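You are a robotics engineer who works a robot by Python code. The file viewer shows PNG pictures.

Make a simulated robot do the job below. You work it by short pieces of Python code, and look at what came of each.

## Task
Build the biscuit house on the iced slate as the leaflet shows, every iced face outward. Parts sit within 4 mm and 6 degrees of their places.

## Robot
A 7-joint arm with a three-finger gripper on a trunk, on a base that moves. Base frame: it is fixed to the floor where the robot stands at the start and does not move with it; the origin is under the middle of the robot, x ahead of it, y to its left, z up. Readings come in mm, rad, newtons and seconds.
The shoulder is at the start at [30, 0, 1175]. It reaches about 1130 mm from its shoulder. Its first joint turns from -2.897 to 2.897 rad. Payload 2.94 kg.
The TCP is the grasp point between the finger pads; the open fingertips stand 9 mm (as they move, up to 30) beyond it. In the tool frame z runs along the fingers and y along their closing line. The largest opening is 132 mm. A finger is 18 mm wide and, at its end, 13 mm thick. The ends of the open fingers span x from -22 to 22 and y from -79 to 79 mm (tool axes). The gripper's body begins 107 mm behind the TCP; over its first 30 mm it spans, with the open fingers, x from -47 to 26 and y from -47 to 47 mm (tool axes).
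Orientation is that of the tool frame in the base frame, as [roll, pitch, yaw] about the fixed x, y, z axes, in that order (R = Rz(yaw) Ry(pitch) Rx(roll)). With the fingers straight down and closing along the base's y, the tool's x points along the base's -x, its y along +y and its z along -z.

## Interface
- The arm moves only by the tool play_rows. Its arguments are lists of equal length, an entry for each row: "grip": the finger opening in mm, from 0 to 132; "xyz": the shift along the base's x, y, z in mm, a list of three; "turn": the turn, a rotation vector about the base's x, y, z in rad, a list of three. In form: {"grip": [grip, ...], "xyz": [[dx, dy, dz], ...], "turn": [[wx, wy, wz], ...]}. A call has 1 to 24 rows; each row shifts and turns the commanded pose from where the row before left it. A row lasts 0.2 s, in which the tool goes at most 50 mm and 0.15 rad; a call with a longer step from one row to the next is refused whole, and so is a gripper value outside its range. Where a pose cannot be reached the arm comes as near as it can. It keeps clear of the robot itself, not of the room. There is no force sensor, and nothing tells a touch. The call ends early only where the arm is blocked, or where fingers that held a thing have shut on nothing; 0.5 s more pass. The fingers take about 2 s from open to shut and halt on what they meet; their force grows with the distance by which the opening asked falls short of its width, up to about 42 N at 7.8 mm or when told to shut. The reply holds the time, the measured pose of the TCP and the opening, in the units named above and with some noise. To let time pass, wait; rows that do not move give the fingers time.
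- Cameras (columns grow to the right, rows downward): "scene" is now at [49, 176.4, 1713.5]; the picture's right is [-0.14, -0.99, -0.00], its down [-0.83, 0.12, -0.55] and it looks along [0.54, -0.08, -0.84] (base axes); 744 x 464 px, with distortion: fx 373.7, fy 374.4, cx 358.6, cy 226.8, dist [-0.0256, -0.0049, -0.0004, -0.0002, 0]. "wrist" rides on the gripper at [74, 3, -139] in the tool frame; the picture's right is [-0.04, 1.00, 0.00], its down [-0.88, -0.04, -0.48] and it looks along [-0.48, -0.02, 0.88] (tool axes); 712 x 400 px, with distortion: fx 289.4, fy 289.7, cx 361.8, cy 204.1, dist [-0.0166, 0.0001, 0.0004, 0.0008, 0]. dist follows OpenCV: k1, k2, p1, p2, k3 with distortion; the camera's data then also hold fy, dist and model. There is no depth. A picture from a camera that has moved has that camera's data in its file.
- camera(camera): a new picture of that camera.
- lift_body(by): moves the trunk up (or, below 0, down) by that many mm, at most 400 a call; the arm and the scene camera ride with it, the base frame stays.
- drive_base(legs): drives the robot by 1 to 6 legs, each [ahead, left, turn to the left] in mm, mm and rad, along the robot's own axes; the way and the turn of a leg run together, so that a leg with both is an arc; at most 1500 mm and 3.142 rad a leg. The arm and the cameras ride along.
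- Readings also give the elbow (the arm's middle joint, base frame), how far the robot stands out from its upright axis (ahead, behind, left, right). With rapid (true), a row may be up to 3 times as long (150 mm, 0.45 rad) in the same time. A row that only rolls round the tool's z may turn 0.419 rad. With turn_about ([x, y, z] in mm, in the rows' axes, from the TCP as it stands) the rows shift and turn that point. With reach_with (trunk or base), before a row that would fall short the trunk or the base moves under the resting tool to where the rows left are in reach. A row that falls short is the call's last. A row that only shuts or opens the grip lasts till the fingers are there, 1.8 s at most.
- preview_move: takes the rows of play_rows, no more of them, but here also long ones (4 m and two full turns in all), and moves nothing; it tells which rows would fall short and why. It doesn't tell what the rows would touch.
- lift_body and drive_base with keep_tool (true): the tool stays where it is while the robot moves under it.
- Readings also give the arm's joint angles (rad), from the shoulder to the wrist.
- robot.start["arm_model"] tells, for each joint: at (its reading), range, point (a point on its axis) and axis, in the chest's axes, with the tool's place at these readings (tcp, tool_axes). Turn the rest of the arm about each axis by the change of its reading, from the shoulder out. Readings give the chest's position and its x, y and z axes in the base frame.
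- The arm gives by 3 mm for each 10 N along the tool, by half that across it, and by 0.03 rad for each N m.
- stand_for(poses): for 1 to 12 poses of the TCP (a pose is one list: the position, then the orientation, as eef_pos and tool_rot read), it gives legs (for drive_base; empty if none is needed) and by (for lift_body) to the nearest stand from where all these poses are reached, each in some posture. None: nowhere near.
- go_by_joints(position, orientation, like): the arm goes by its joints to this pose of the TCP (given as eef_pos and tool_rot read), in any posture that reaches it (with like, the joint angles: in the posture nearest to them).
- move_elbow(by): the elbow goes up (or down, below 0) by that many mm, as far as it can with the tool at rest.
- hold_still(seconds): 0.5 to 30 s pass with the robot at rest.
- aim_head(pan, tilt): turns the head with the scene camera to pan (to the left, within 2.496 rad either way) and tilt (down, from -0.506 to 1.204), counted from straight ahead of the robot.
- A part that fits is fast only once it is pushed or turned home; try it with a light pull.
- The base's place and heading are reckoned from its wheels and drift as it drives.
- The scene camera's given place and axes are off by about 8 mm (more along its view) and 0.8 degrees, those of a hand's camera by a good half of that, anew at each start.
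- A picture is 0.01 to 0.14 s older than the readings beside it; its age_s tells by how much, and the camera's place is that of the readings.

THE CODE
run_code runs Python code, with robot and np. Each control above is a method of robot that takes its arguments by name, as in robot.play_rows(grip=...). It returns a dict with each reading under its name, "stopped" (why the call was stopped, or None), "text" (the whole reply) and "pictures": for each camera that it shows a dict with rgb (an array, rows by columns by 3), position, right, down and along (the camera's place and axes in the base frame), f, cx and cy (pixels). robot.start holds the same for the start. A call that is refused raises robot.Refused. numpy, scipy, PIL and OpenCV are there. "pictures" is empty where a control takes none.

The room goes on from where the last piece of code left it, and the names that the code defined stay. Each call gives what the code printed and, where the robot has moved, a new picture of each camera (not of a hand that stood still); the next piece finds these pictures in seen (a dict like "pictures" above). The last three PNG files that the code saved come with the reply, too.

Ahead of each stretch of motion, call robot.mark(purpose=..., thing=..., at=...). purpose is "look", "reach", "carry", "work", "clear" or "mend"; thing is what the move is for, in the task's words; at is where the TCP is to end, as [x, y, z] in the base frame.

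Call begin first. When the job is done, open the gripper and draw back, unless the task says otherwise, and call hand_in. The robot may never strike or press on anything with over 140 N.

Request:
begin()

```text
The code runs in /workdir/runs/start0.
clock: 0.0
eef_pos: [308.8, -426.0, 1201.7]
tool_rot: [3.141, -0.003, 3.141]
finger_gap: 132.0
joint angles: [0.991, -0.124, 0.569, 1.491, 0.0, 1.204, -0.991]
elbow: [87.3, -84.0, 1581.2]
trunk travel left (down, up): [-238.0, 302.0]
robot x, y, heading: [-1.0, -2.6, 0.002]
stands out: [370.0, 270.0, 270.0, 515.0]
chest position: [3.0, -2.1, 1174.0]
chest axes: [[1.0, 0.0, -0.0022], [0.0, 1.0, 0.0016], [0.0022, -0.0016, 1.0]]
head pan, tilt: [-0.143, 0.991]
at 0 s; pictures: scene, wrist
```

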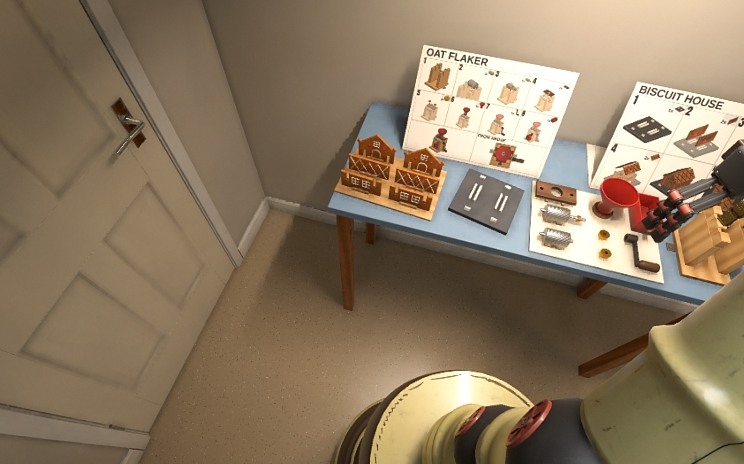

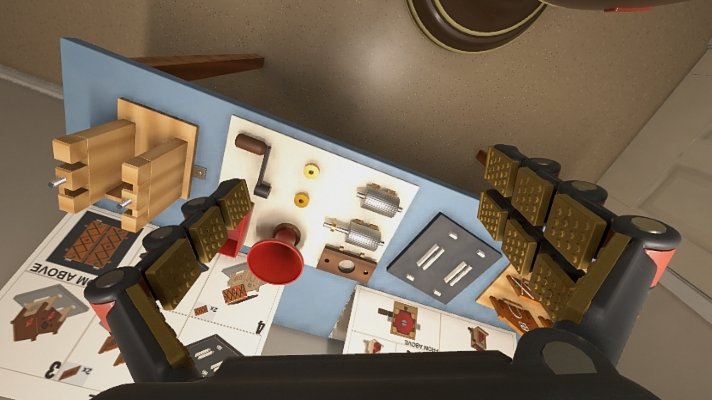

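```python
from PIL import Image
import cv2, os, json
s=robot.start
print(s.keys())
for k,v in s.items():
    if k not in('pictures','text'): print(k,v)
for n,p in s['pictures'].items():
    print(n,{k:(v if k!='rgb' else v.shape) for k,v in p.items()})
def crop(p,box,sc,name):
    im=Image.fromarray(p['rgb']).crop(box)
    im=im.resize((im.width*sc,im.height*sc),Image.LANCZOS); im.save(name)
crop(s['pictures']['scene'],(320,110,540,250),6,'a.png')
crop(s['pictures']['scene'],(580,70,744,220),7,'b.png')
crop(s['pictures']['wrist'],(0,190,300,400),4,'c.png')
print(os.listdir('.'))
```

```text
dict_keys(['stopped', 'text', 'clock', 'eef_pos', 'tool_rot', 'finger_gap', 'joint angles', 'elbow', 'trunk travel left (down, up)', 'robot x, y, heading', 'stands out', 'chest position', 'chest axes', 'head pan, tilt', 'pictures', 'arm_model'])
stopped None
clock 0.0
eef_pos [308.8, -426.0, 1201.7]
tool_rot [3.141, -0.003, 3.141]
finger_gap 132.0
joint angles [0.991, -0.124, 0.569, 1.491, 0.0, 1.204, -0.991]
elbow [87.3, -84.0, 1581.2]
trunk travel left (down, up) [-238.0, 302.0]
robot x, y, heading [-1.0, -2.6, 0.002]
stands out [370.0, 270.0, 270.0, 515.0]
chest position [3.0, -2.1, 1174.0]
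chest axes [[1.0, 0.0, -0.0022], [0.0, 1.0, 0.0016], [0.0022, -0.0016, 1.0]]
head pan, tilt [-0.143, 0.991]
arm_model {'at': [0.99152, -0.12392, 0.56933, 1.49016, 0.00052, 1.20498, -0.99152], 'range': [[-2.86234, 2.86234], [-1.46608, 2.05949], [-0.45379, 1.65806], [0.03491, 2.56563], [-2.86234, 2.86234], [-2.00713, 2.00713], [-3.00197, 3.00197]], 'point': [[27.8, 1.6, -176.9], [27.4, 1.9, 1.1], [11.8, 25.4, 222.9], [84.7, -86.3, 407.2], [160.4, -202.0, 399.2], [304.2, -421.6, 299.8], [304.4, -421.8, 229.8]], 'axis': [[0.0022, -0.0016, -1.0], [0.8368, 0.5475, 0.001], [0.8368, 0.5475, 0.001], [0.8368, 0.5475, 0.001], [0.5123, -0.7824, -0.3543], [0.8369, 0.5473, 0.0015], [0.0032, -0.0023, -1.0]], 'slides': [False, False, False, False, False, False, False], 'tcp': [305.0, -422.2, 31.8], 'tool_axes': [[-1.0, 0.0002, -0.0032], [0.0002, 1.0, -0.0023], [0.0032, -0.0023, -1.0]]}
scene {'position': array([  49. ,  176.4, 1713.5]), 'right': array([-0.1419, -0.9899, -0.0013]), 'down': array([-0.8293,  0.1196, -0.5458]), 'along': array([ 0.5405, -0.0764, -0.8379]), 'f': 373.7, 'cx': 358.6, 'cy': 226.8, 'fy': 374.4, 'dist': array([-0.0256, -0.0049, -0.0004, -0.0002,  0.    ]), 'model': 'radial', 'age_s': 0.024, 'rgb': (464, 744, 3)}
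wrist {'position': array([ 236.5, -422.3, 1341.4]), 'right': array([4.280e-02, 9.991e-01, 6.000e-04]), 'down': array([ 0.8796, -0.0379,  0.4741]), 'along': array([ 0.4737, -0.0197, -0.8805]), 'f': 289.4, 'cx': 361.8, 'cy': 204.1, 'fy': 289.7, 'dist': array([-0.0166,  0.0001,  0.0004,  0.0008,  0.    ]), 'model': 'radial', 'age_s': 0.019, 'rgb': (400, 712, 3)}
['now.json', '.link', '.new', 'a.png', '.mark', 'c.png', '.shown', 'printed.txt', 'pics', 'b.png']
at 0 s; pictures: a.png, b.png, c.png
```

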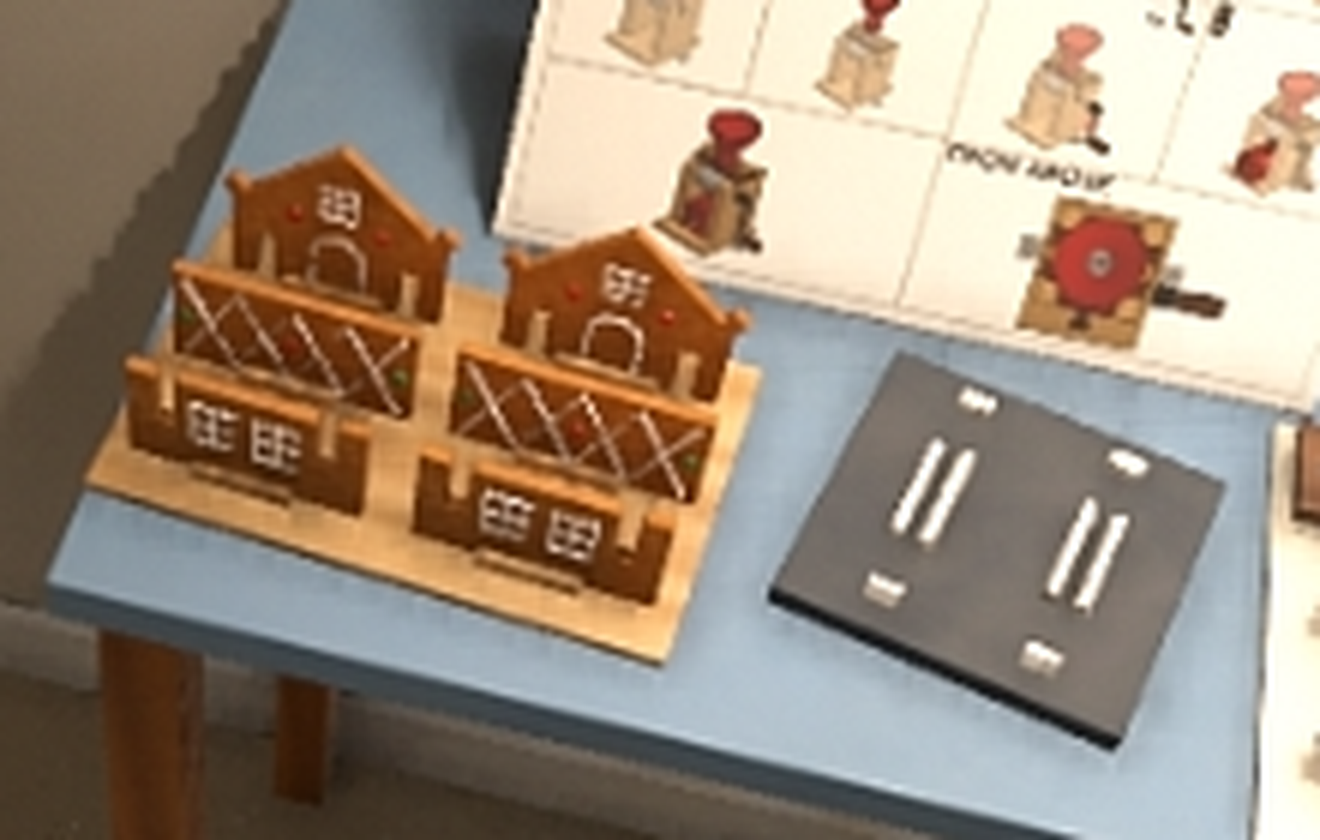

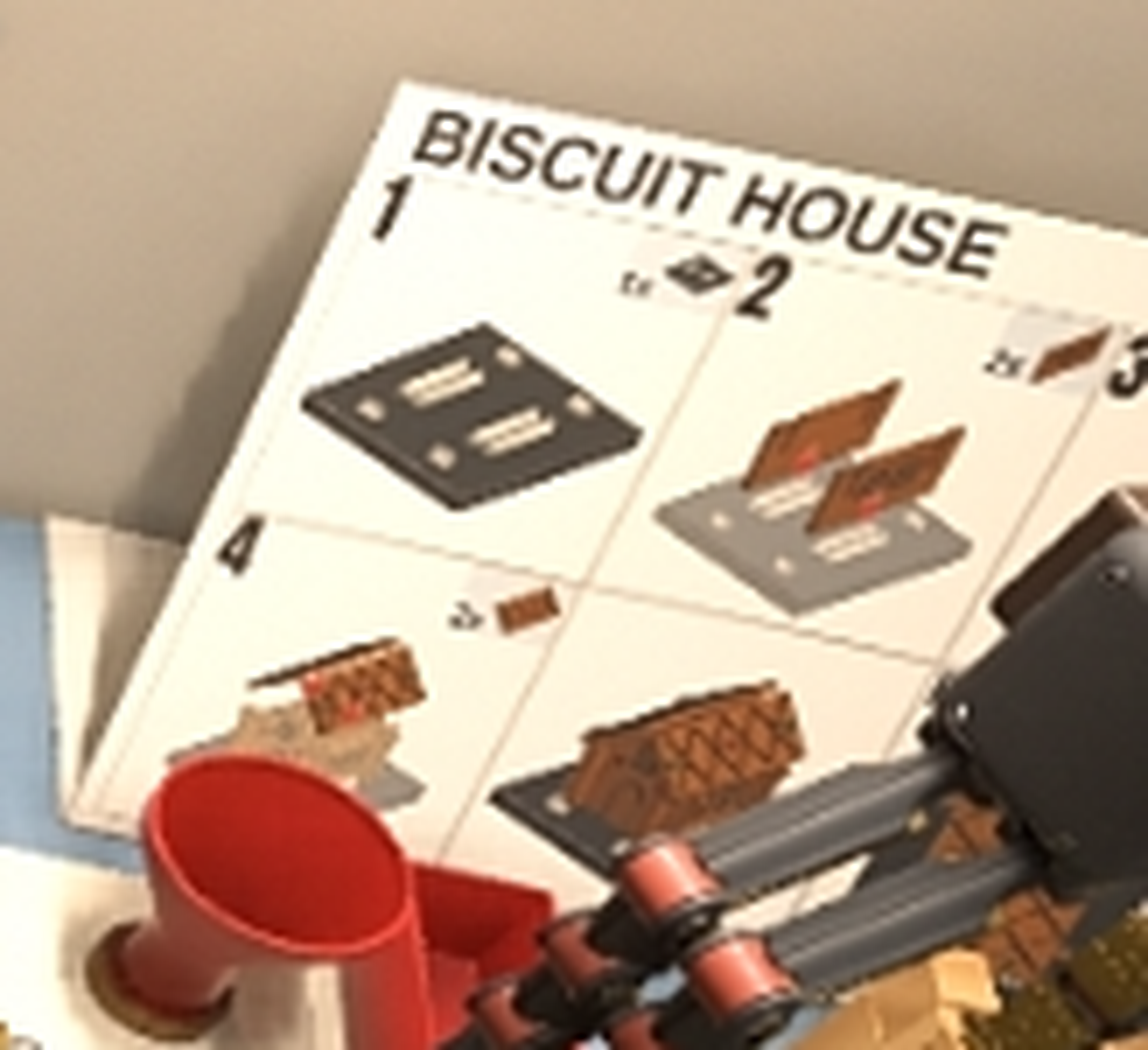

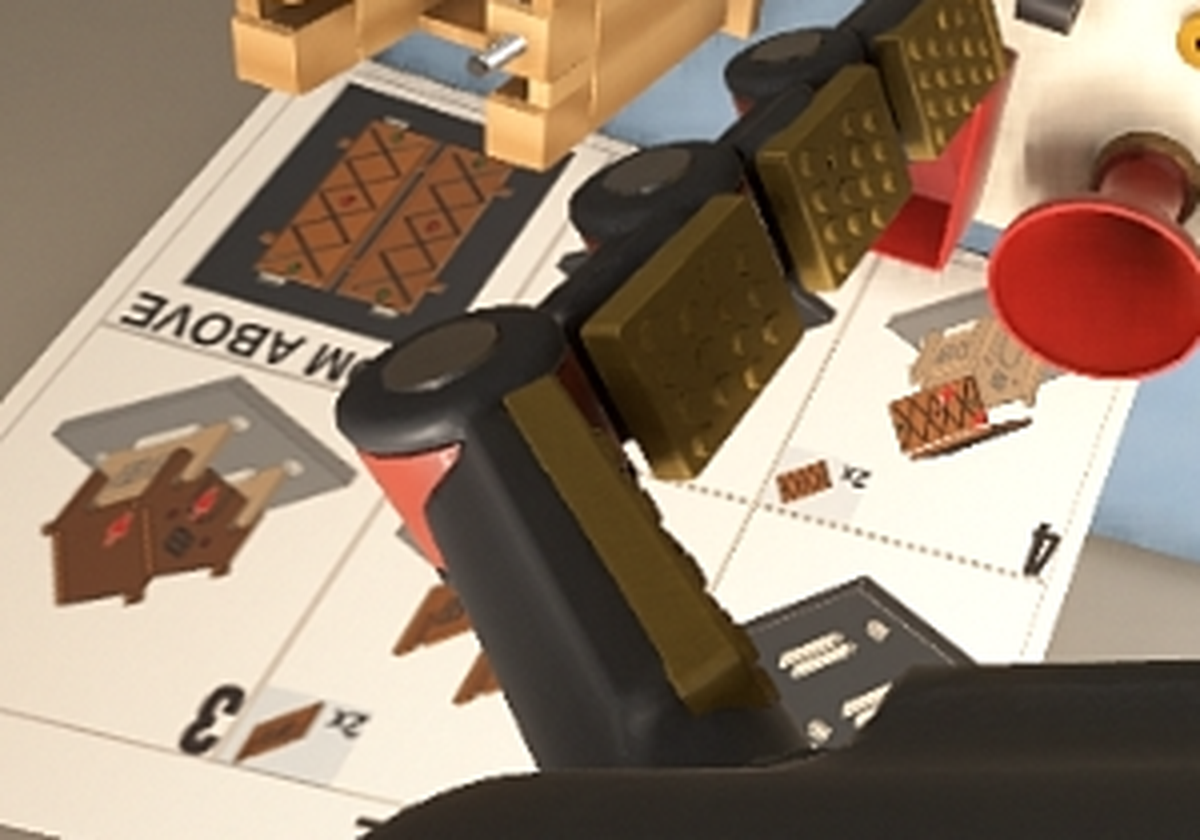

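```python
from scipy.spatial.transform import Rotation as Ro
from scipy.optimize import least_squares
from PIL import ImageDraw
def shot(cam,n=8):
    ps=[]
    rs=[]
    for i in range(n):
        r=robot.camera(camera=cam); ps.append(r['pictures'][cam]); rs.append(r)
    p=dict(ps[-1])
    p['rgbf']=np.mean([q['rgb'].astype(float) for q in ps],0)
    p['rgb']=p['rgbf'].round().astype(np.uint8)
    for k in('position','right','down','along'): p[k]=np.mean([q[k] for q in ps],0)
    if 'eef_pos' in rs[0]:
        p['eef']=np.mean([r['eef_pos'] for r in rs],0)
        p['R']=Ro.from_euler('xyz',[r['tool_rot'] for r in rs]).mean().as_matrix()
    p['cam']=cam
    return p
def KD(p): return np.array([[p['f'],0,p['cx']],[0,p['fy'],p['cy']],[0,0,1.]]),np.array(p['dist'],float)
def Rc(p):
    M=np.array([p['right'],p['down'],p['along']]); U,_,V=np.linalg.svd(M); return U@V
def proj(p,X):
    X=np.atleast_2d(np.array(X,float)); Y=(X-p['position'])@Rc(p).T
    K,D=KD(p)
    return cv2.projectPoints(Y,np.zeros(3),np.zeros(3),K,D)[0].reshape(-1,2)
def ray(p,uv):
    K,D=KD(p); n=cv2.undistortPoints(np.array(uv,float).reshape(-1,1,2),K,D).reshape(-1,2)
    d=np.c_[n,np.ones(len(n))]@Rc(p); return d/np.linalg.norm(d,axis=1)[:,None]
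def onz(p,uv,z):
    d=ray(p,uv); t=(z-p['position'][2])/d[:,2]; return p['position']+d*t[:,None]
def tri(obs):
    A=np.zeros((3,3));b=np.zeros(3)
    for p,uv in obs:
        d=ray(p,uv)[0];M=np.eye(3)-np.outer(d,d);A+=M;b+=M@p['position']
    X=np.linalg.solve(A,b)
    return X,[ (proj(p,X)[0]-uv).round(1) for p,uv in obs]
def zoom(p,box,sc,name,grid=10,pts=None,lines=None,gamma=1.0):
    a=p['rgb']
    if gamma!=1: a=(255*(a/255.)**gamma).astype(np.uint8)
    im=Image.fromarray(a).crop(box); im=im.resize((im.width*sc,im.height*sc),Image.BICUBIC)
    d=ImageDraw.Draw(im)
    T=lambda u,v:((u-box[0]+.5)*sc,(v-box[1]+.5)*sc)
    if grid:
        for u in range(-(-box[0]//grid)*grid,box[2],grid):
            x=T(u,0)[0]; d.line([(x,0),(x,8)],fill=(0,255,255)); d.text((x-8,10),str(u),fill=(0,255,255))
        for v in range(-(-box[1]//grid)*grid,box[3],grid):
            y=T(0,v)[1]; d.line([(0,y),(8,y)],fill=(0,255,255)); d.text((10,y-5),str(v),fill=(0,255,255))
    if pts is not None:
        for u,v in pts:
            x,y=T(u,v); d.ellipse([x-2,y-2,x+2,y+2],outline=(0,255,0))
    if lines is not None:
        for L in lines:
            d.line([T(*q) for q in L],fill=(0,255,0),width=1)
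    im.save(name)
def Z(box,sc,xy):
    xy=np.array(xy,float); return xy/sc-.5+np.array(box[:2])
np.set_printoptions(precision=3,suppress=True)
S0=shot('scene'); W0=shot('wrist')
print(S0.keys())
zoom(S0,(325,125,455,230),10,'a.png')
zoom(S0,(440,160,535,245),12,'b.png')
zoom(W0,(375,200,565,345),7,'c.png')
```

```text
dict_keys(['position', 'right', 'down', 'along', 'f', 'cx', 'cy', 'fy', 'dist', 'model', 'age_s', 'rgb', 'rgbf', 'cam'])
at 0 s; pictures: a.png, b.png, c.png
```

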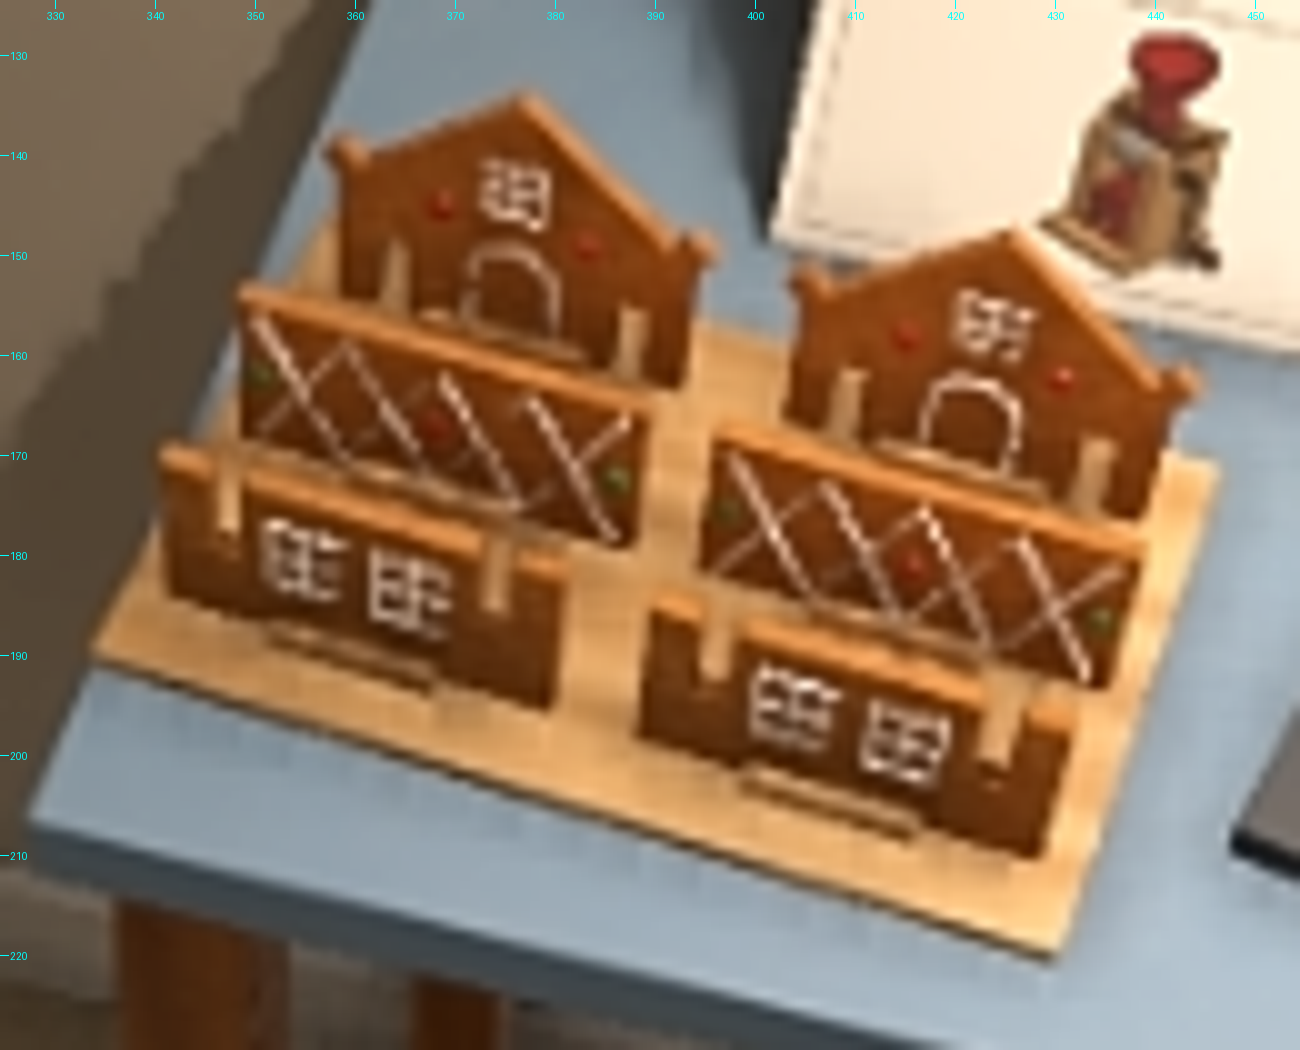

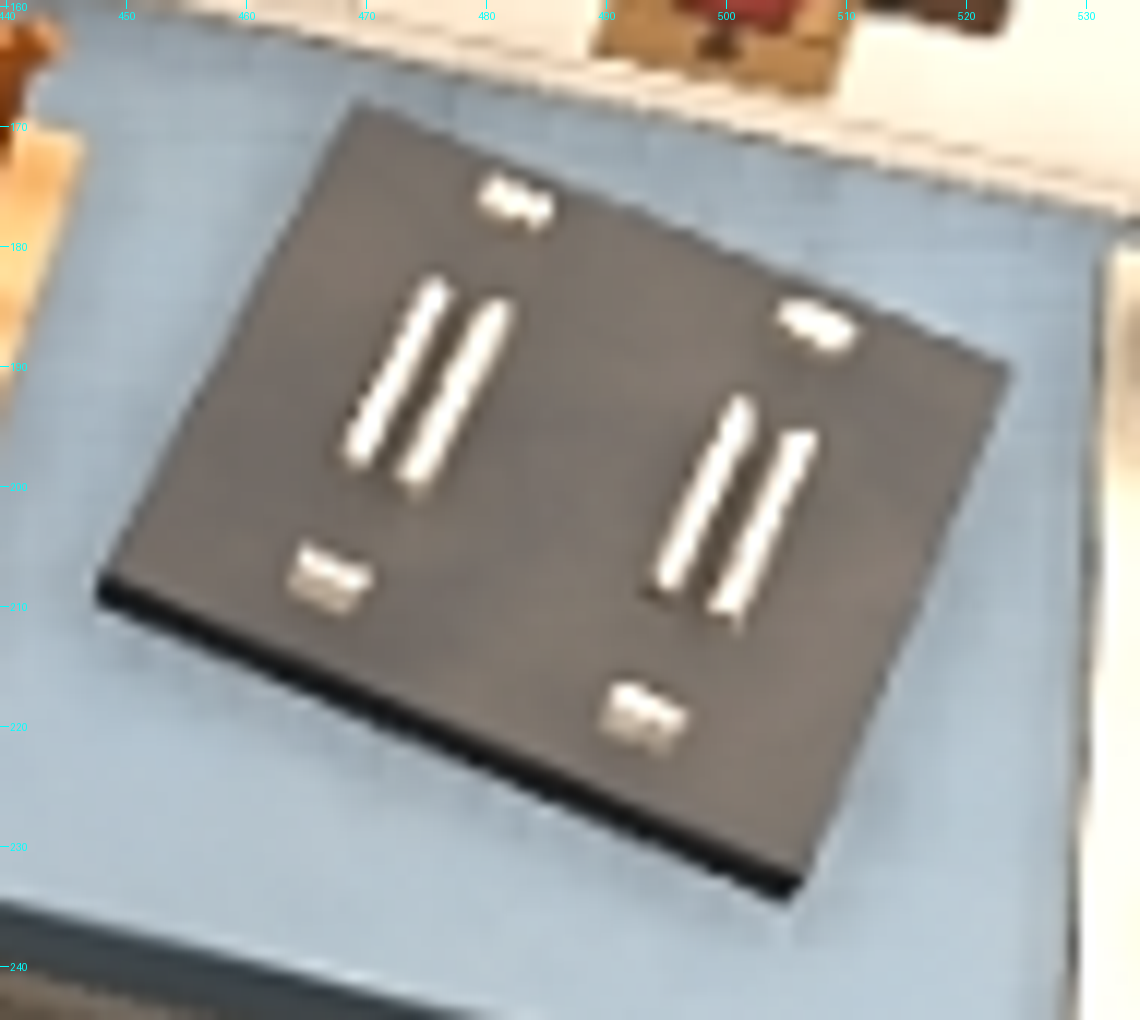

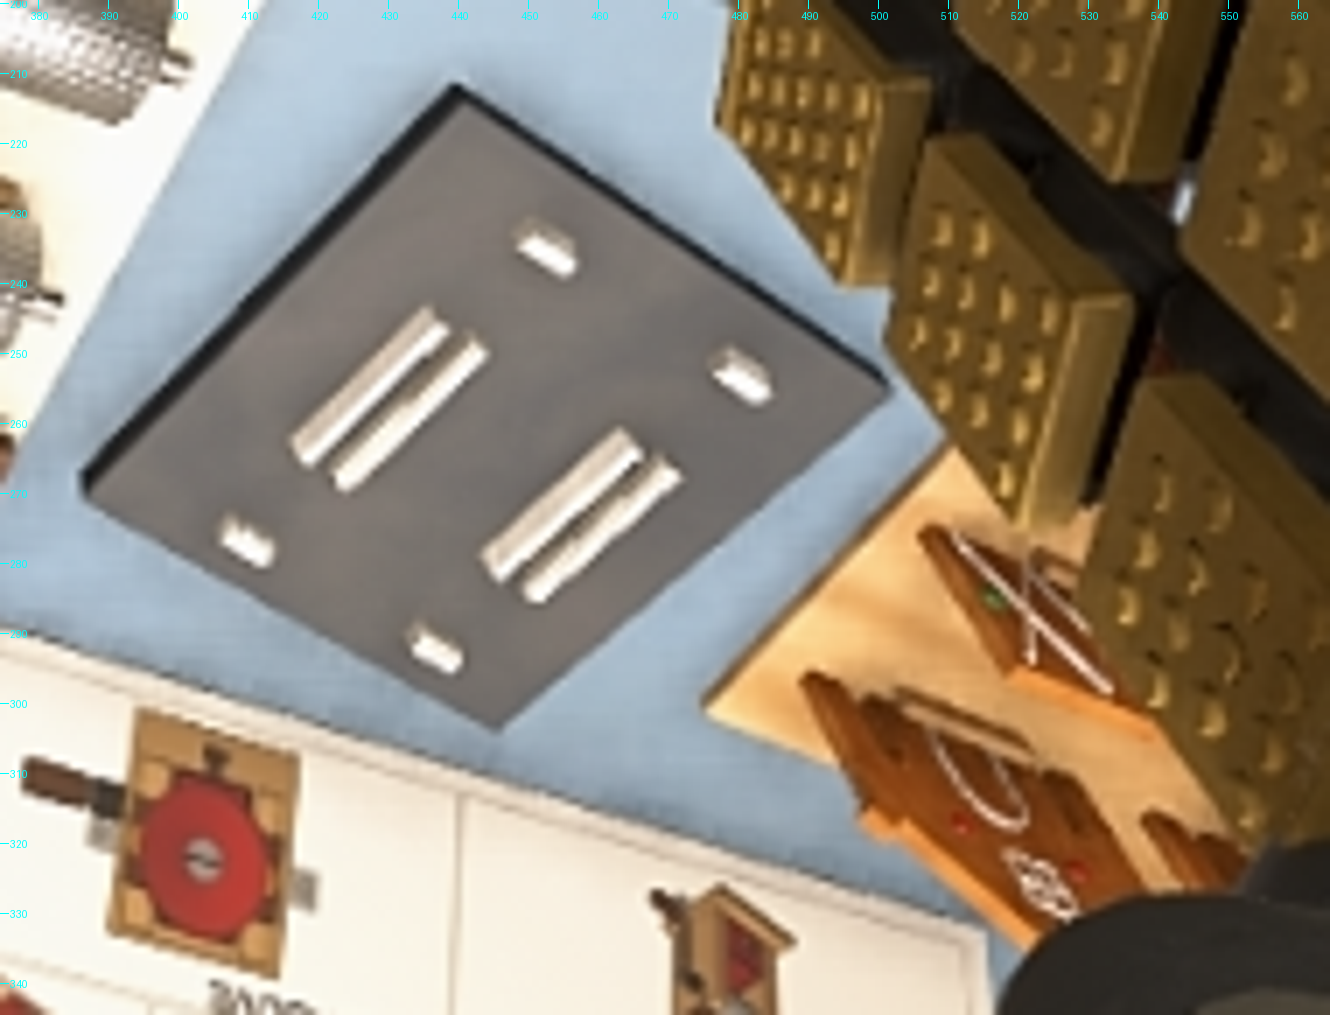

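```python
bs=((440,160,535,245),12); bw=((375,200,565,345),7); ba=((325,125,455,230),10)
pairs={'far-left':((355,100),(497,731)),'far-right':((1013,370),(86,493)),'near-right':((803,878),(457,98)),'near-left':((100,570),(890,392)),
'stopFL':((517,198),(437,653)),'stopFR':((818,322),(248,545)),'stopNL':((335,568),(743,382)),'stopNR':((648,705),(547,255))}
for k,(a,b) in pairs.items():
    print(k,*tri([(S0,Z(*bs,a)),(W0,Z(*bw,b))]))
for k,a,b in [('rackFR',(1218,462),(705,710)),('red',(1062,380),(962,823)),('red2',(906,338),(1077,870)),('green',(1101,620),(995,597)),('roof top corner',(1143,545),(1012,678)),('ear',(1190,375),(872,830))]:
    print(k,*tri([(S0,Z(*ba,a)),(W0,Z(*bw,b))]))
zoom(S0,(610,85,744,200),9,'a.png',grid=0)
p=dict(W0);p['rgb']=W0['rgb'][::-1,::-1].copy()
zoom(p,(560,10,712,200),7,'b.png',grid=0)
zoom(p,(440,10,540,150),8,'c.png',grid=0)
```

```text
far-left [ 748.708 -255.924  877.05 ] [array([-0. ,  0.1]), array([-0. ,  0.1])]
far-right [ 644.751 -387.422  875.907] [array([-0.,  0.]), array([-0. ,  0.1])]
near-right [ 515.648 -287.648  872.826] [array([0. , 0.3]), array([0. , 0.4])]
near-left [ 618.265 -154.199  875.542] [array([-0. ,  0.2]), array([-0. ,  0.3])]
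stopFL [ 704.95  -280.714  885.84 ] [array([-0. ,  0.2]), array([-0. ,  0.2])]
stopFR [ 658.523 -340.185  885.363] [array([-0.,  0.]), array([-0.,  0.])]
stopNL [ 603.416 -203.117  886.964] [array([-0. ,  0.2]), array([-0. ,  0.3])]
stopNR [ 558.275 -262.548  885.273] [array([0. , 0.1]), array([-0. ,  0.1])]
rackFR [ 750.609 -187.241  871.213] [array([-0.1,  0.5]), array([-0. ,  0.7])]
red [ 744.002 -129.235  923.428] [array([-0. ,  0.3]), array([-0. ,  0.4])]
red2 [766.994 -89.211 922.865] [array([-0. ,  0.2]), array([-0. ,  0.2])]
green [ 672.408 -125.507  903.789] [array([-0. ,  0.3]), array([-0. ,  0.4])]
roof top corner [ 675.148 -133.178  931.685] [array([-0. ,  0.2]), array([-0. ,  0.3])]
ear [ 733.133 -162.034  932.981] [array([-0. ,  0.1]), array([-0. ,  0.1])]
at 0 s; pictures: a.png, b.png, c.png
```

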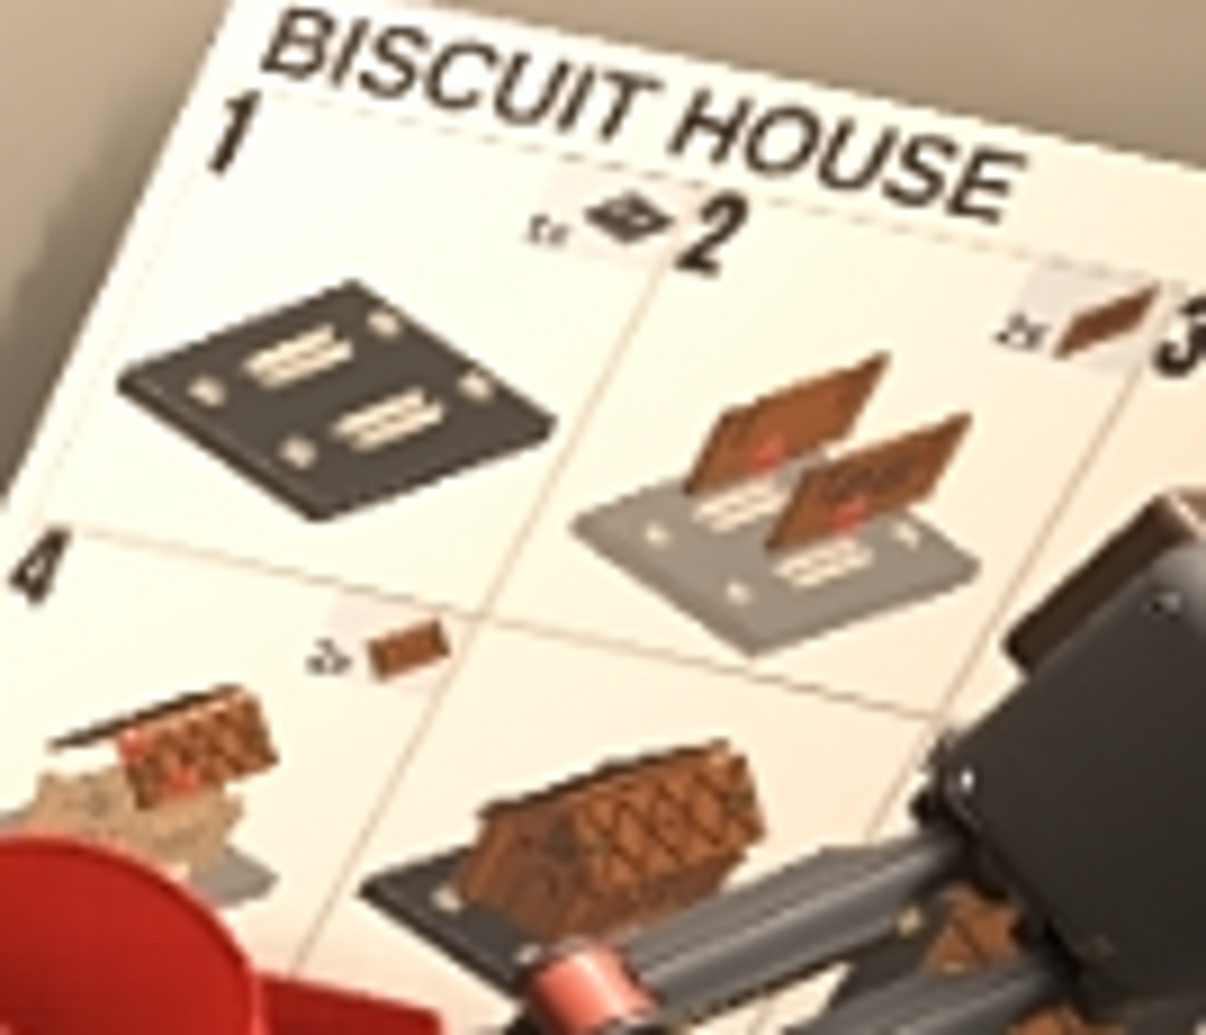

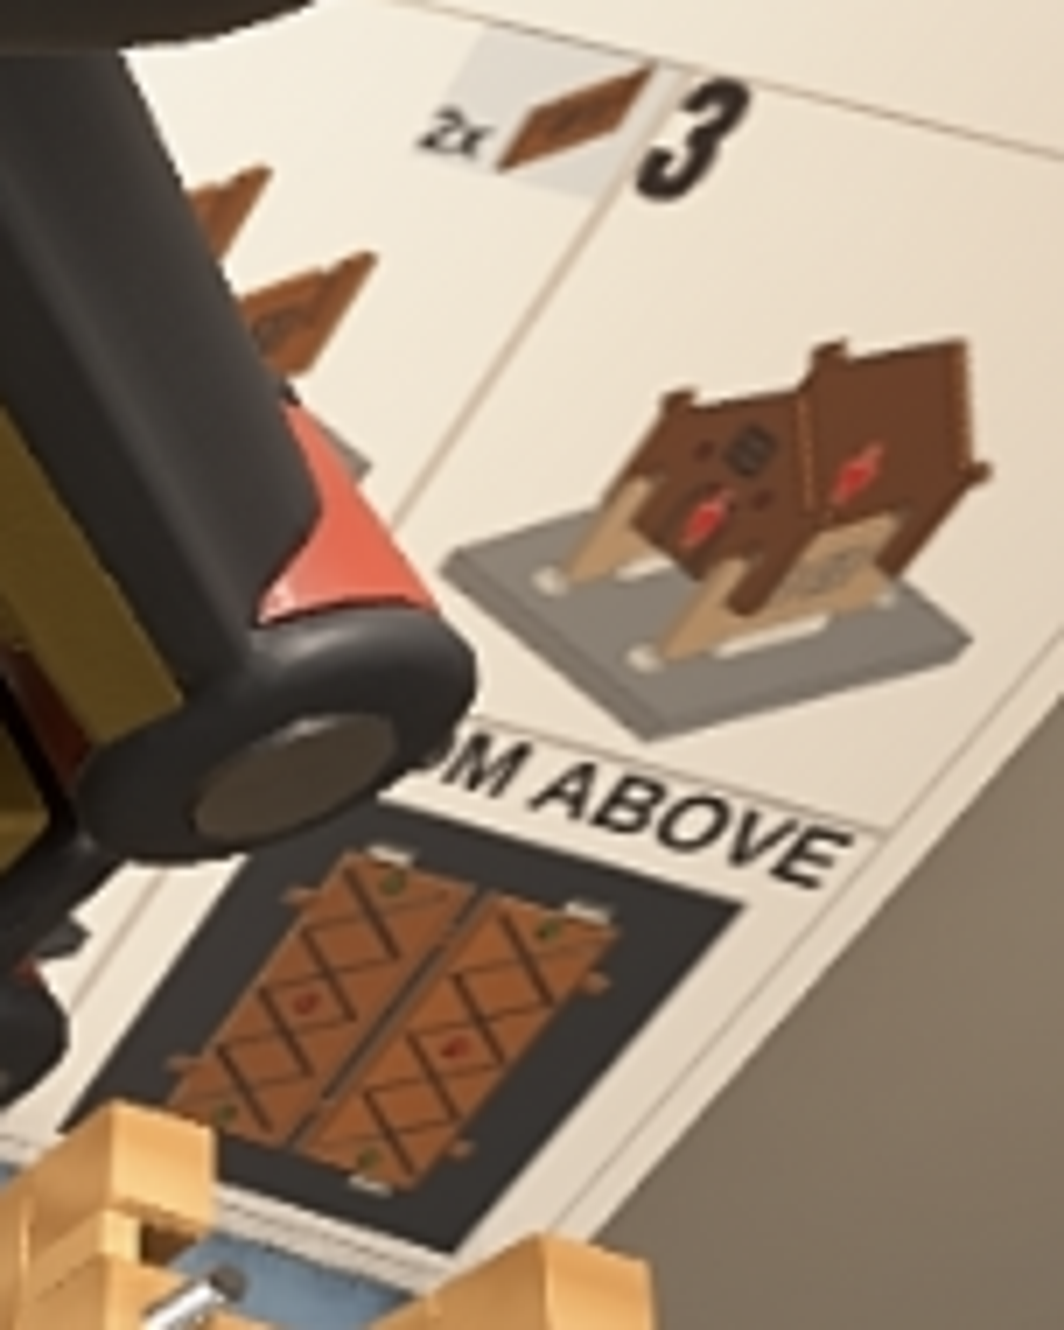

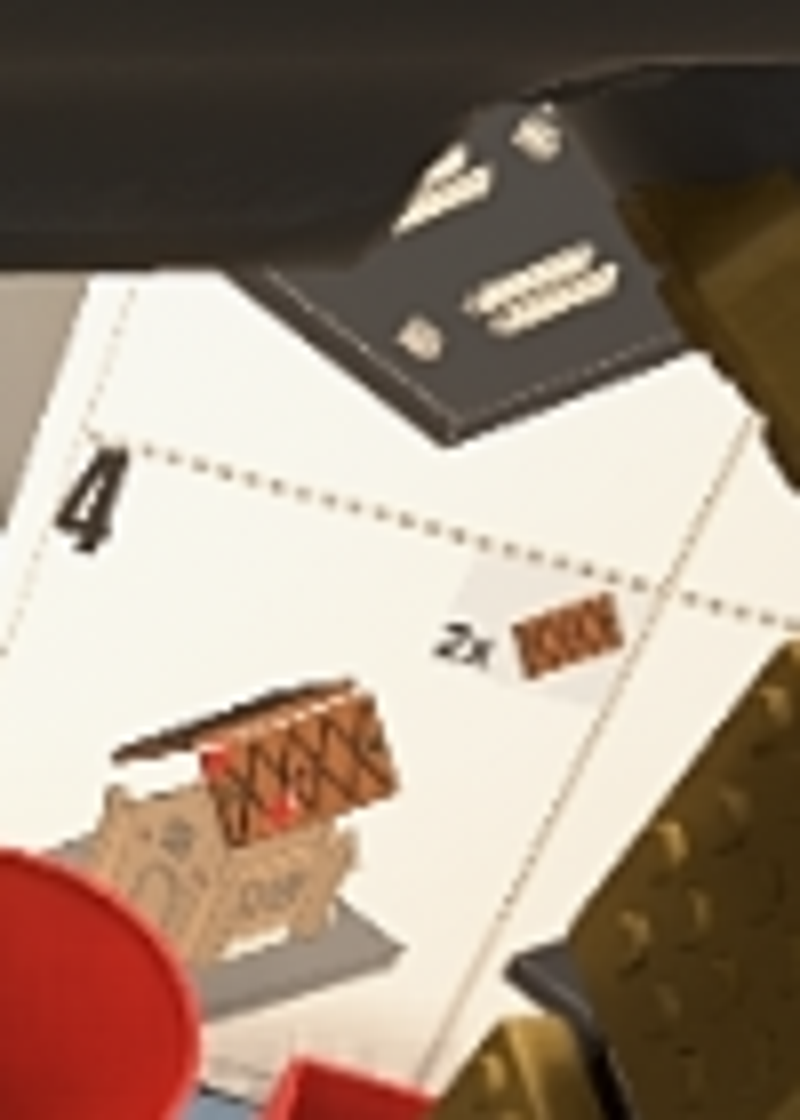

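```python
zr=871
for k,a in [('rack NL',(92,652)),('rack NR',(1056,960)),('rack FR',(1218,462)),('wallL bl',(168,598)),('wallL br',(553,710)),('wallR bl',(637,738)),('wallR br',(1040,858)),('roofL br',(632,548)),('roofR bl',(699,570)),('roofR br',(1108,690)),('gabL br',(685,392)),('gabR bl',(782,420)),('gabR br',(1142,522))]:
    print(k,onz(S0,Z(*ba,a),zr)[0])
def onplane(p,uv,P0,n):
    d=ray(p,uv); n=np.array(n,float); t=((np.array(P0)-p['position'])@n)/(d@n); return p['position']+d*t[:,None]
def dirv(a): return np.array([np.cos(np.radians(a)),np.sin(np.radians(a)),0])
A=onz(S0,Z(*ba,(92,652)),zr)[0];B=onz(S0,Z(*ba,(1056,960)),zr)[0]
ang=np.degrees(np.arctan2(*(A-B)[1::-1]));print(ang)
u=dirv(ang);n=dirv(ang+90)
for nm,base,pts in [('wall',(1040,858),[(637,738),(1040,858),(648,612),(1076,730),(716,682),(995,765),(160,470),(566,582)]),('roof',(1108,690),[(699,570),(1108,690),(714,440),(1145,558),(238,300),(648,415)]),('gable',(1142,522),[(782,420),(1142,522),(1010,245),(1200,392),(790,282),(850,372),(1098,440),(1160,395),(828,305),(522,108)])]:
    P0=onz(S0,Z(*ba,base),zr)[0]
    for q in pts:
        X=onplane(S0,Z(*ba,q),P0,n)[0]; print(nm,q,X,'u,n',(X-B)@u,(X-B)@n)
# leaflet
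print('leaf BL',tri([(S0,Z(*ba,(772,240))),(W0,Z(*bw,(985,932)))]))
print('leaf logo',tri([(S0,np.array([503,153.3])),(W0,Z(*bw,(203,860)))]))
print('leaf pic',tri([(S0,np.array([440,146])),(W0,Z(*bw,(735,960)))]))
print(onz(S0,[(327,206),(529,256),(700,303),(375,100),(590,146)],865))
```

```text
rack NL [728.541 152.462 871.   ]
rack NR [584.861 -95.971 871.   ]
rack FR [ 752.605 -188.026  871.   ]
wallL bl [745.275 128.48  871.   ]
wallL br [688.865  24.817 871.   ]
wallR bl [675.629   2.997 871.   ]
wallR br [618.699 -99.934 871.   ]
roofL br [744.592  -8.482 871.   ]
roofR bl [733.588 -26.328 871.   ]
roofR br [ 673.38  -133.556  871.   ]
gabL br [802.639 -35.667 871.   ]
gabR bl [787.405 -62.399 871.   ]
gabR br [ 733.039 -159.431  871.   ]
59.95725652823581
wall (637, 738) [677.87    2.377 867.987] u,n 131.69938866377623 -31.275408387431472
wall (1040, 858) [618.699 -99.934 871.   ] u,n 13.51041967459824 -31.27540838743151
wall (648, 612) [678.202   2.952 923.737] u,n 132.36318415216533 -31.275408387431348
wall (1076, 730) [ 618.444 -100.374  929.187] u,n 13.00117546016997 -31.275408387431558
wall (716, 682) [667.552 -15.463 903.243] u,n 111.09014261364118 -31.275408387431447
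wall (995, 765) [627.734 -84.31  904.728] u,n 31.558514321471584 -31.275408387431366
wall (160, 470) [750.595 128.124 920.487] u,n 276.96166857524213 -31.27540838743148
wall (566, 582) [690.12   23.559 925.732] u,n 156.169366687067 -31.275408387431362
roof (699, 570) [735.131 -26.784 869.101] u,n 135.12340003866186 -95.44319448224755
roof (1108, 690) [ 673.38  -133.556  871.   ] u,n 11.781493734120751 -95.44319448224769
roof (714, 440) [735.239 -26.597 925.25 ] u,n 135.33985998960154 -95.44319448224755
roof (1145, 558) [ 673.262 -133.76   929.104] u,n 11.544967145973915 -95.44319448224773
roof (238, 300) [807.683  98.664 924.966] u,n 280.040822135229 -95.44319448224749
roof (648, 415) [745.125  -9.504 927.436] u,n 155.08613173897982 -95.4431944822477
gable (782, 420) [788.881 -62.876 869.316] u,n 130.79003218453806 -160.0414550698356
gable (1142, 522) [ 733.039 -159.431  871.   ] u,n 19.25078783271958 -160.04145506983562
gable (1010, 245) [ 760.425 -112.08   963.939] u,n 73.95063139016654 -160.04145506983565
gable (1200, 392) [ 729.932 -164.803  929.336] u,n 13.04435438865993 -160.04145506983576
gable (790, 282) [790.577 -59.944 926.452] u,n 134.17720913387421 -160.0414550698357
gable (850, 372) [779.792 -78.592 897.503] u,n 112.63557955734031 -160.04145506983576
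gable (1098, 440) [ 742.198 -143.595  899.15 ] u,n 37.543944380495525 -160.0414550698358
gable (1160, 395) [ 735.231 -155.642  923.8  ] u,n 23.62795922367959 -160.04145506983576
gable (828, 305) [784.549 -70.366 921.712] u,n 122.13774771812753 -160.04145506983556
gable (522, 108) [832.695  12.88  964.016] u,n 218.30412557336743 -160.04145506983573
leaf BL (array([859.904, -74.363, 872.618]), [array([ 0. , -0.1]), array([ 0. , -0.1])])
leaf logo (array([ 759.978, -354.318,  913.24 ]), [array([ 0. , -0.1]), array([ 0. , -0.1])])
leaf pic (array([ 820.183, -180.017,  908.659]), [array([ 0.1, -0.3]), array([ 0. , -0.5])])
[[ 677.973  177.122  865.   ]
 [ 443.925 -325.305  865.   ]
 [ 256.24  -697.632  865.   ]
 [1109.758  -32.395  865.   ]
 [ 794.925 -676.393  865.   ]]
at 0 s; pictures: none, as the robot has not moved
```

```python
r=robot.camera(camera='wrist'); print(r.keys(), r['text'])
ps=[robot.camera(camera='wrist')['pictures']['wrist'] for i in range(6)]
print(np.array([q['position'] for q in ps]),np.array([q['along'] for q in ps]))
def Rdown(psi):
    x=dirv(psi); z=np.array([0,0,-1.]); return np.c_[x,np.cross(z,x),z]
def eul(R): return Ro.from_matrix(R).as_euler('xyz')
cur={'p':np.array(s['eef_pos'],float),'R':Ro.from_euler('xyz',s['tool_rot']).as_matrix(),'g':132.}
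def prev(wps):
    p,R=cur['p'],cur['R'];xyz=[];tr=[]
    for q,Q in wps:
        xyz.append((np.array(q)-p).tolist());tr.append(Ro.from_matrix(Q@R.T).as_rotvec().tolist());p,R=np.array(q,float),Q
    return robot.preview_move(grip=[cur['g']]*len(xyz),xyz=xyz,turn=tr)['text']
print(prev([((652,-51,1020),Rdown(240)),((652,-51,925),Rdown(240)),((654,-242,1000),Rdown(142)),((654,-242,930),Rdown(142)),((724,74,1000),Rdown(60)),((724,74,925),Rdown(60)),((608,-301,930),Rdown(142)),((835,11,960),Rdown(60)),((835,11,1060),Rdown(60)),((750,-150,1060),Rdown(146)),((665,-297,1060),Rdown(232)),((665,-297,960),Rdown(232))]))
```

```text
dict_keys(['stopped', 'text', 'taken', 'pictures']) taken
[[ 236.5 -422.3 1341.4]
 [ 236.5 -422.3 1341.4]
 [ 236.5 -422.3 1341.4]
 [ 236.5 -422.3 1341.4]
 [ 236.5 -422.3 1341.4]
 [ 236.5 -422.3 1341.4]] [[ 0.474 -0.02  -0.88 ]
 [ 0.474 -0.02  -0.88 ]
 [ 0.474 -0.02  -0.88 ]
 [ 0.474 -0.02  -0.88 ]
 [ 0.474 -0.02  -0.88 ]
 [ 0.474 -0.02  -0.88 ]]
every row is in reach
at 0 s; pictures: scene, wrist
```

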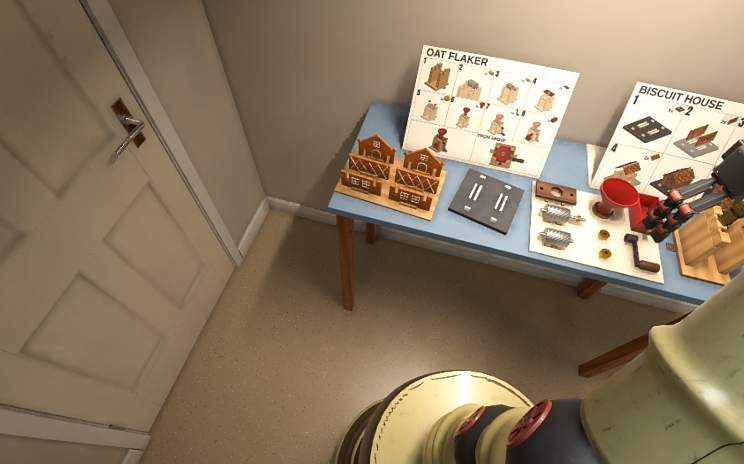

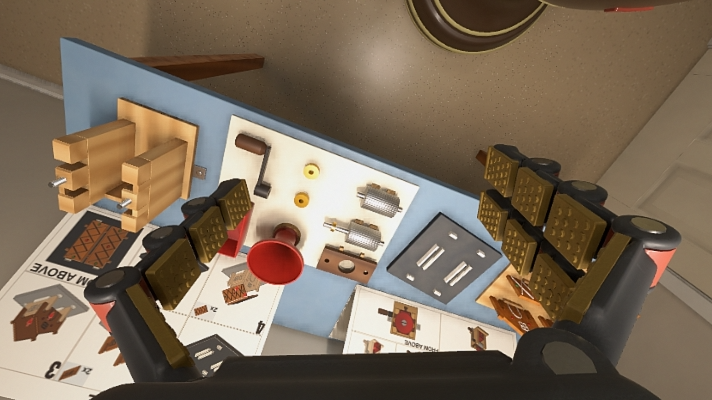

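```python
LOG=[]; V={}
def rows_for(wps,step=40.,rstep=0.14):
    # wps: (pos,R,grip[,step]) ; straight pieces
    p,R,g=cur['p'].copy(),cur['R'].copy(),cur['g'];rows=[]
    for w in wps:
        q,Q,h=np.array(w[0],float),w[1],w[2]; st=w[3] if len(w)>3 else step
        rv=Ro.from_matrix(Q@R.T).as_rotvec()
        k=max(1,int(np.ceil(max(np.linalg.norm(q-p)/st,np.linalg.norm(rv)/rstep))))
        for i in range(k): rows.append((g+(h-g)*(i+1)/k,(q-p)/k,rv/k))
        p,R,g=q,Q,h
    return rows
def play(rows):
    for i in range(0,len(rows),24):
        c=rows[i:i+24]
        r=robot.play_rows(grip=[float(a[0]) for a in c],xyz=[np.array(a[1],float).tolist() for a in c],turn=[np.array(a[2],float).tolist() for a in c])
        for a in c:
            cur['p']=cur['p']+a[1];cur['R']=Ro.from_rotvec(a[2]).as_matrix()@cur['R'];cur['g']=a[0]
        w=robot.camera(camera='wrist')['pictures']['wrist']
        LOG.append((r,{k:v for k,v in w.items() if k!='rgb'},dict(cur)))
        if r['stopped']: print('STOPPED',r['text']);return r
    Rm=Ro.from_euler('xyz',r['tool_rot']).as_matrix()
    print('t',r['clock'],'eef',r['eef_pos'],'cmd',cur['p'],'rot err',Ro.from_matrix(Rm@cur['R'].T).as_rotvec(),'gap',r['finger_gap'],'j',r['joint angles'],'chest',r['chest position'])
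    return r
def go(wps,**k): return play(rows_for(wps,**k))
def look(name):
    V[name]=shot('wrist'); V['s'+name]=shot('scene',4)
    if LOG: V[name]['gap']=LOG[-1][0]['finger_gap']
    return V[name]
V['0']=W0;V['s0']=S0
robot.mark(purpose='reach',thing='first side wall',at=[652,-51,925])
r=go([((560,-235,1050),Rdown(200),132)])
print(r['text'])
look('1'); zoom(V['1'],(0,0,712,400),2,'a.png',grid=50)
```

```text
t 3.0 eef [560.8, -239.3, 1048.1] cmd [ 560. -235. 1050.] rot err [-0.001 -0.004 -0.   ] gap 132.0 j [0.424, 0.126, 0.661, 1.4, 0.0, 0.948, -0.771] chest [4.8, -0.1, 1172.7]
clock: 3.0
eef_pos: [560.8, -239.3, 1048.1]
tool_rot: [-3.139, 0.003, -2.793]
finger_gap: 132.0
joint angles: [0.424, 0.126, 0.661, 1.4, 0.0, 0.948, -0.771]
elbow: [228.1, -87.6, 1524.7]
joints allow a turn about the tool's z of: [3.665, -2.094]
trunk travel left (down, up): [-238.0, 302.0]
robot x, y, heading: [-1.0, -2.6, 0.002]
stands out: [624.0, 270.0, 272.0, 323.0]
chest position: [4.8, -0.1, 1172.7]
chest axes: [[1.0, 0.0, -0.0042], [0.0, 1.0, 0.0007], [0.0042, -0.0007, 1.0]]
head pan, tilt: [-0.143, 0.991]
at 3 s; pictures: scene, wrist, a.png
```

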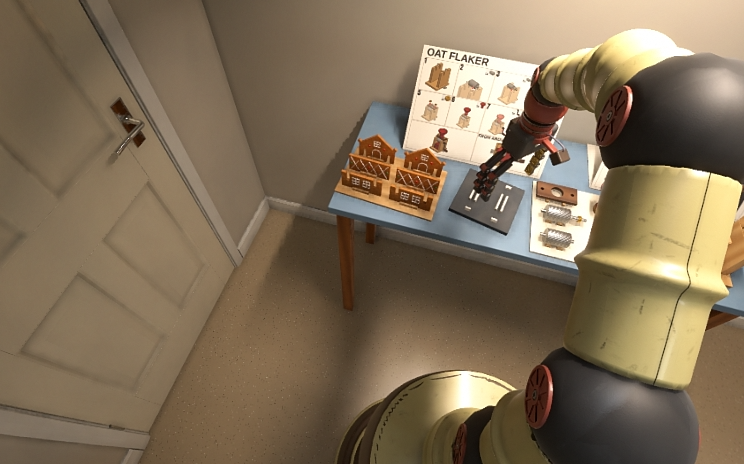

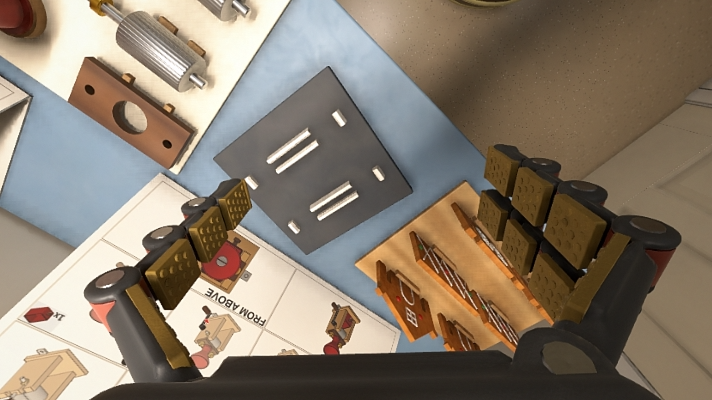

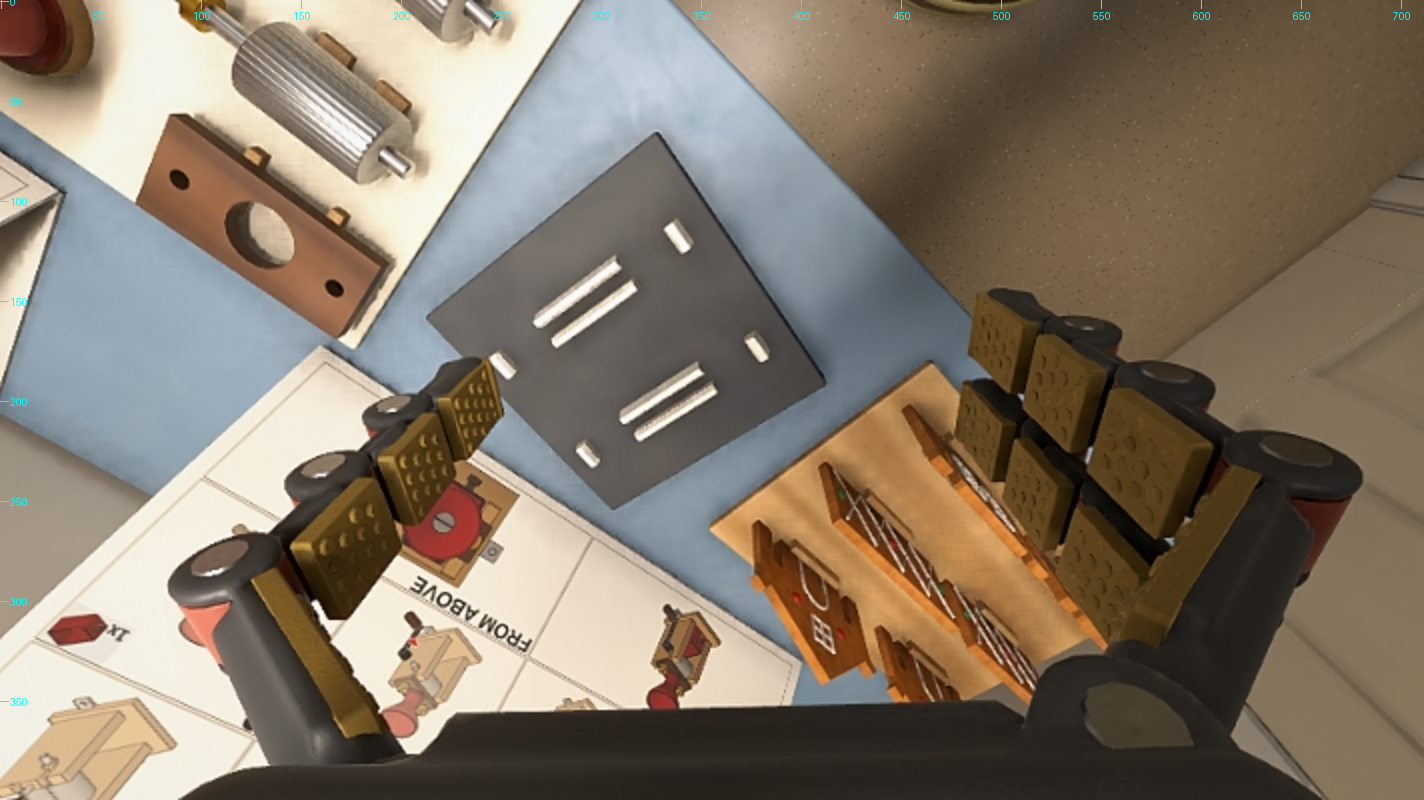

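```python
zoom(V['1'],(205,55,425,265),6,'b.png')
r=go([((652,-48,995),Rdown(240),40)])
look('2'); zoom(V['2'],(0,0,712,400),2,'a.png',grid=50)
zoom(V['s2'],(320,40,540,240),5,'c.png')
for r,w,c in LOG:
    R=Ro.from_euler('xyz',r['tool_rot']).as_matrix()
    print(R.T@(w['position']-r['eef_pos']), (Rc(w)@R).round(4).tolist())
R=Ro.from_euler('xyz',s['tool_rot']).as_matrix();print(R.T@(W0['position']-s['eef_pos']), (Rc(W0)@R).round(4).tolist())
```

```text
t 5.4 eef [651.1, -45.8, 996.3] cmd [652. -48. 995.] rot err [ 0.005  0.004 -0.003] gap 40.1 j [0.079, 0.283, 0.654, 1.295, 0.007, 0.908, -1.126] chest [6.1, 1.1, 1174.7]
[  71.714    4.04  -140.327] [[-0.0414, 0.9991, -0.0005], [-0.8803, -0.0367, -0.473], [-0.4726, -0.0191, 0.8811]]
[  73.129    0.929 -138.944] [[-0.0438, 0.999, 0.0019], [-0.8796, -0.0377, -0.4743], [-0.4738, -0.0224, 0.8804]]
[  72.721    3.74  -139.48 ] [[-0.0422, 0.9991, -0.0001], [-0.8782, -0.0371, -0.4768], [-0.4763, -0.02, 0.879]]
at 5 s; pictures: scene, wrist, b.png, a.png, c.png
```

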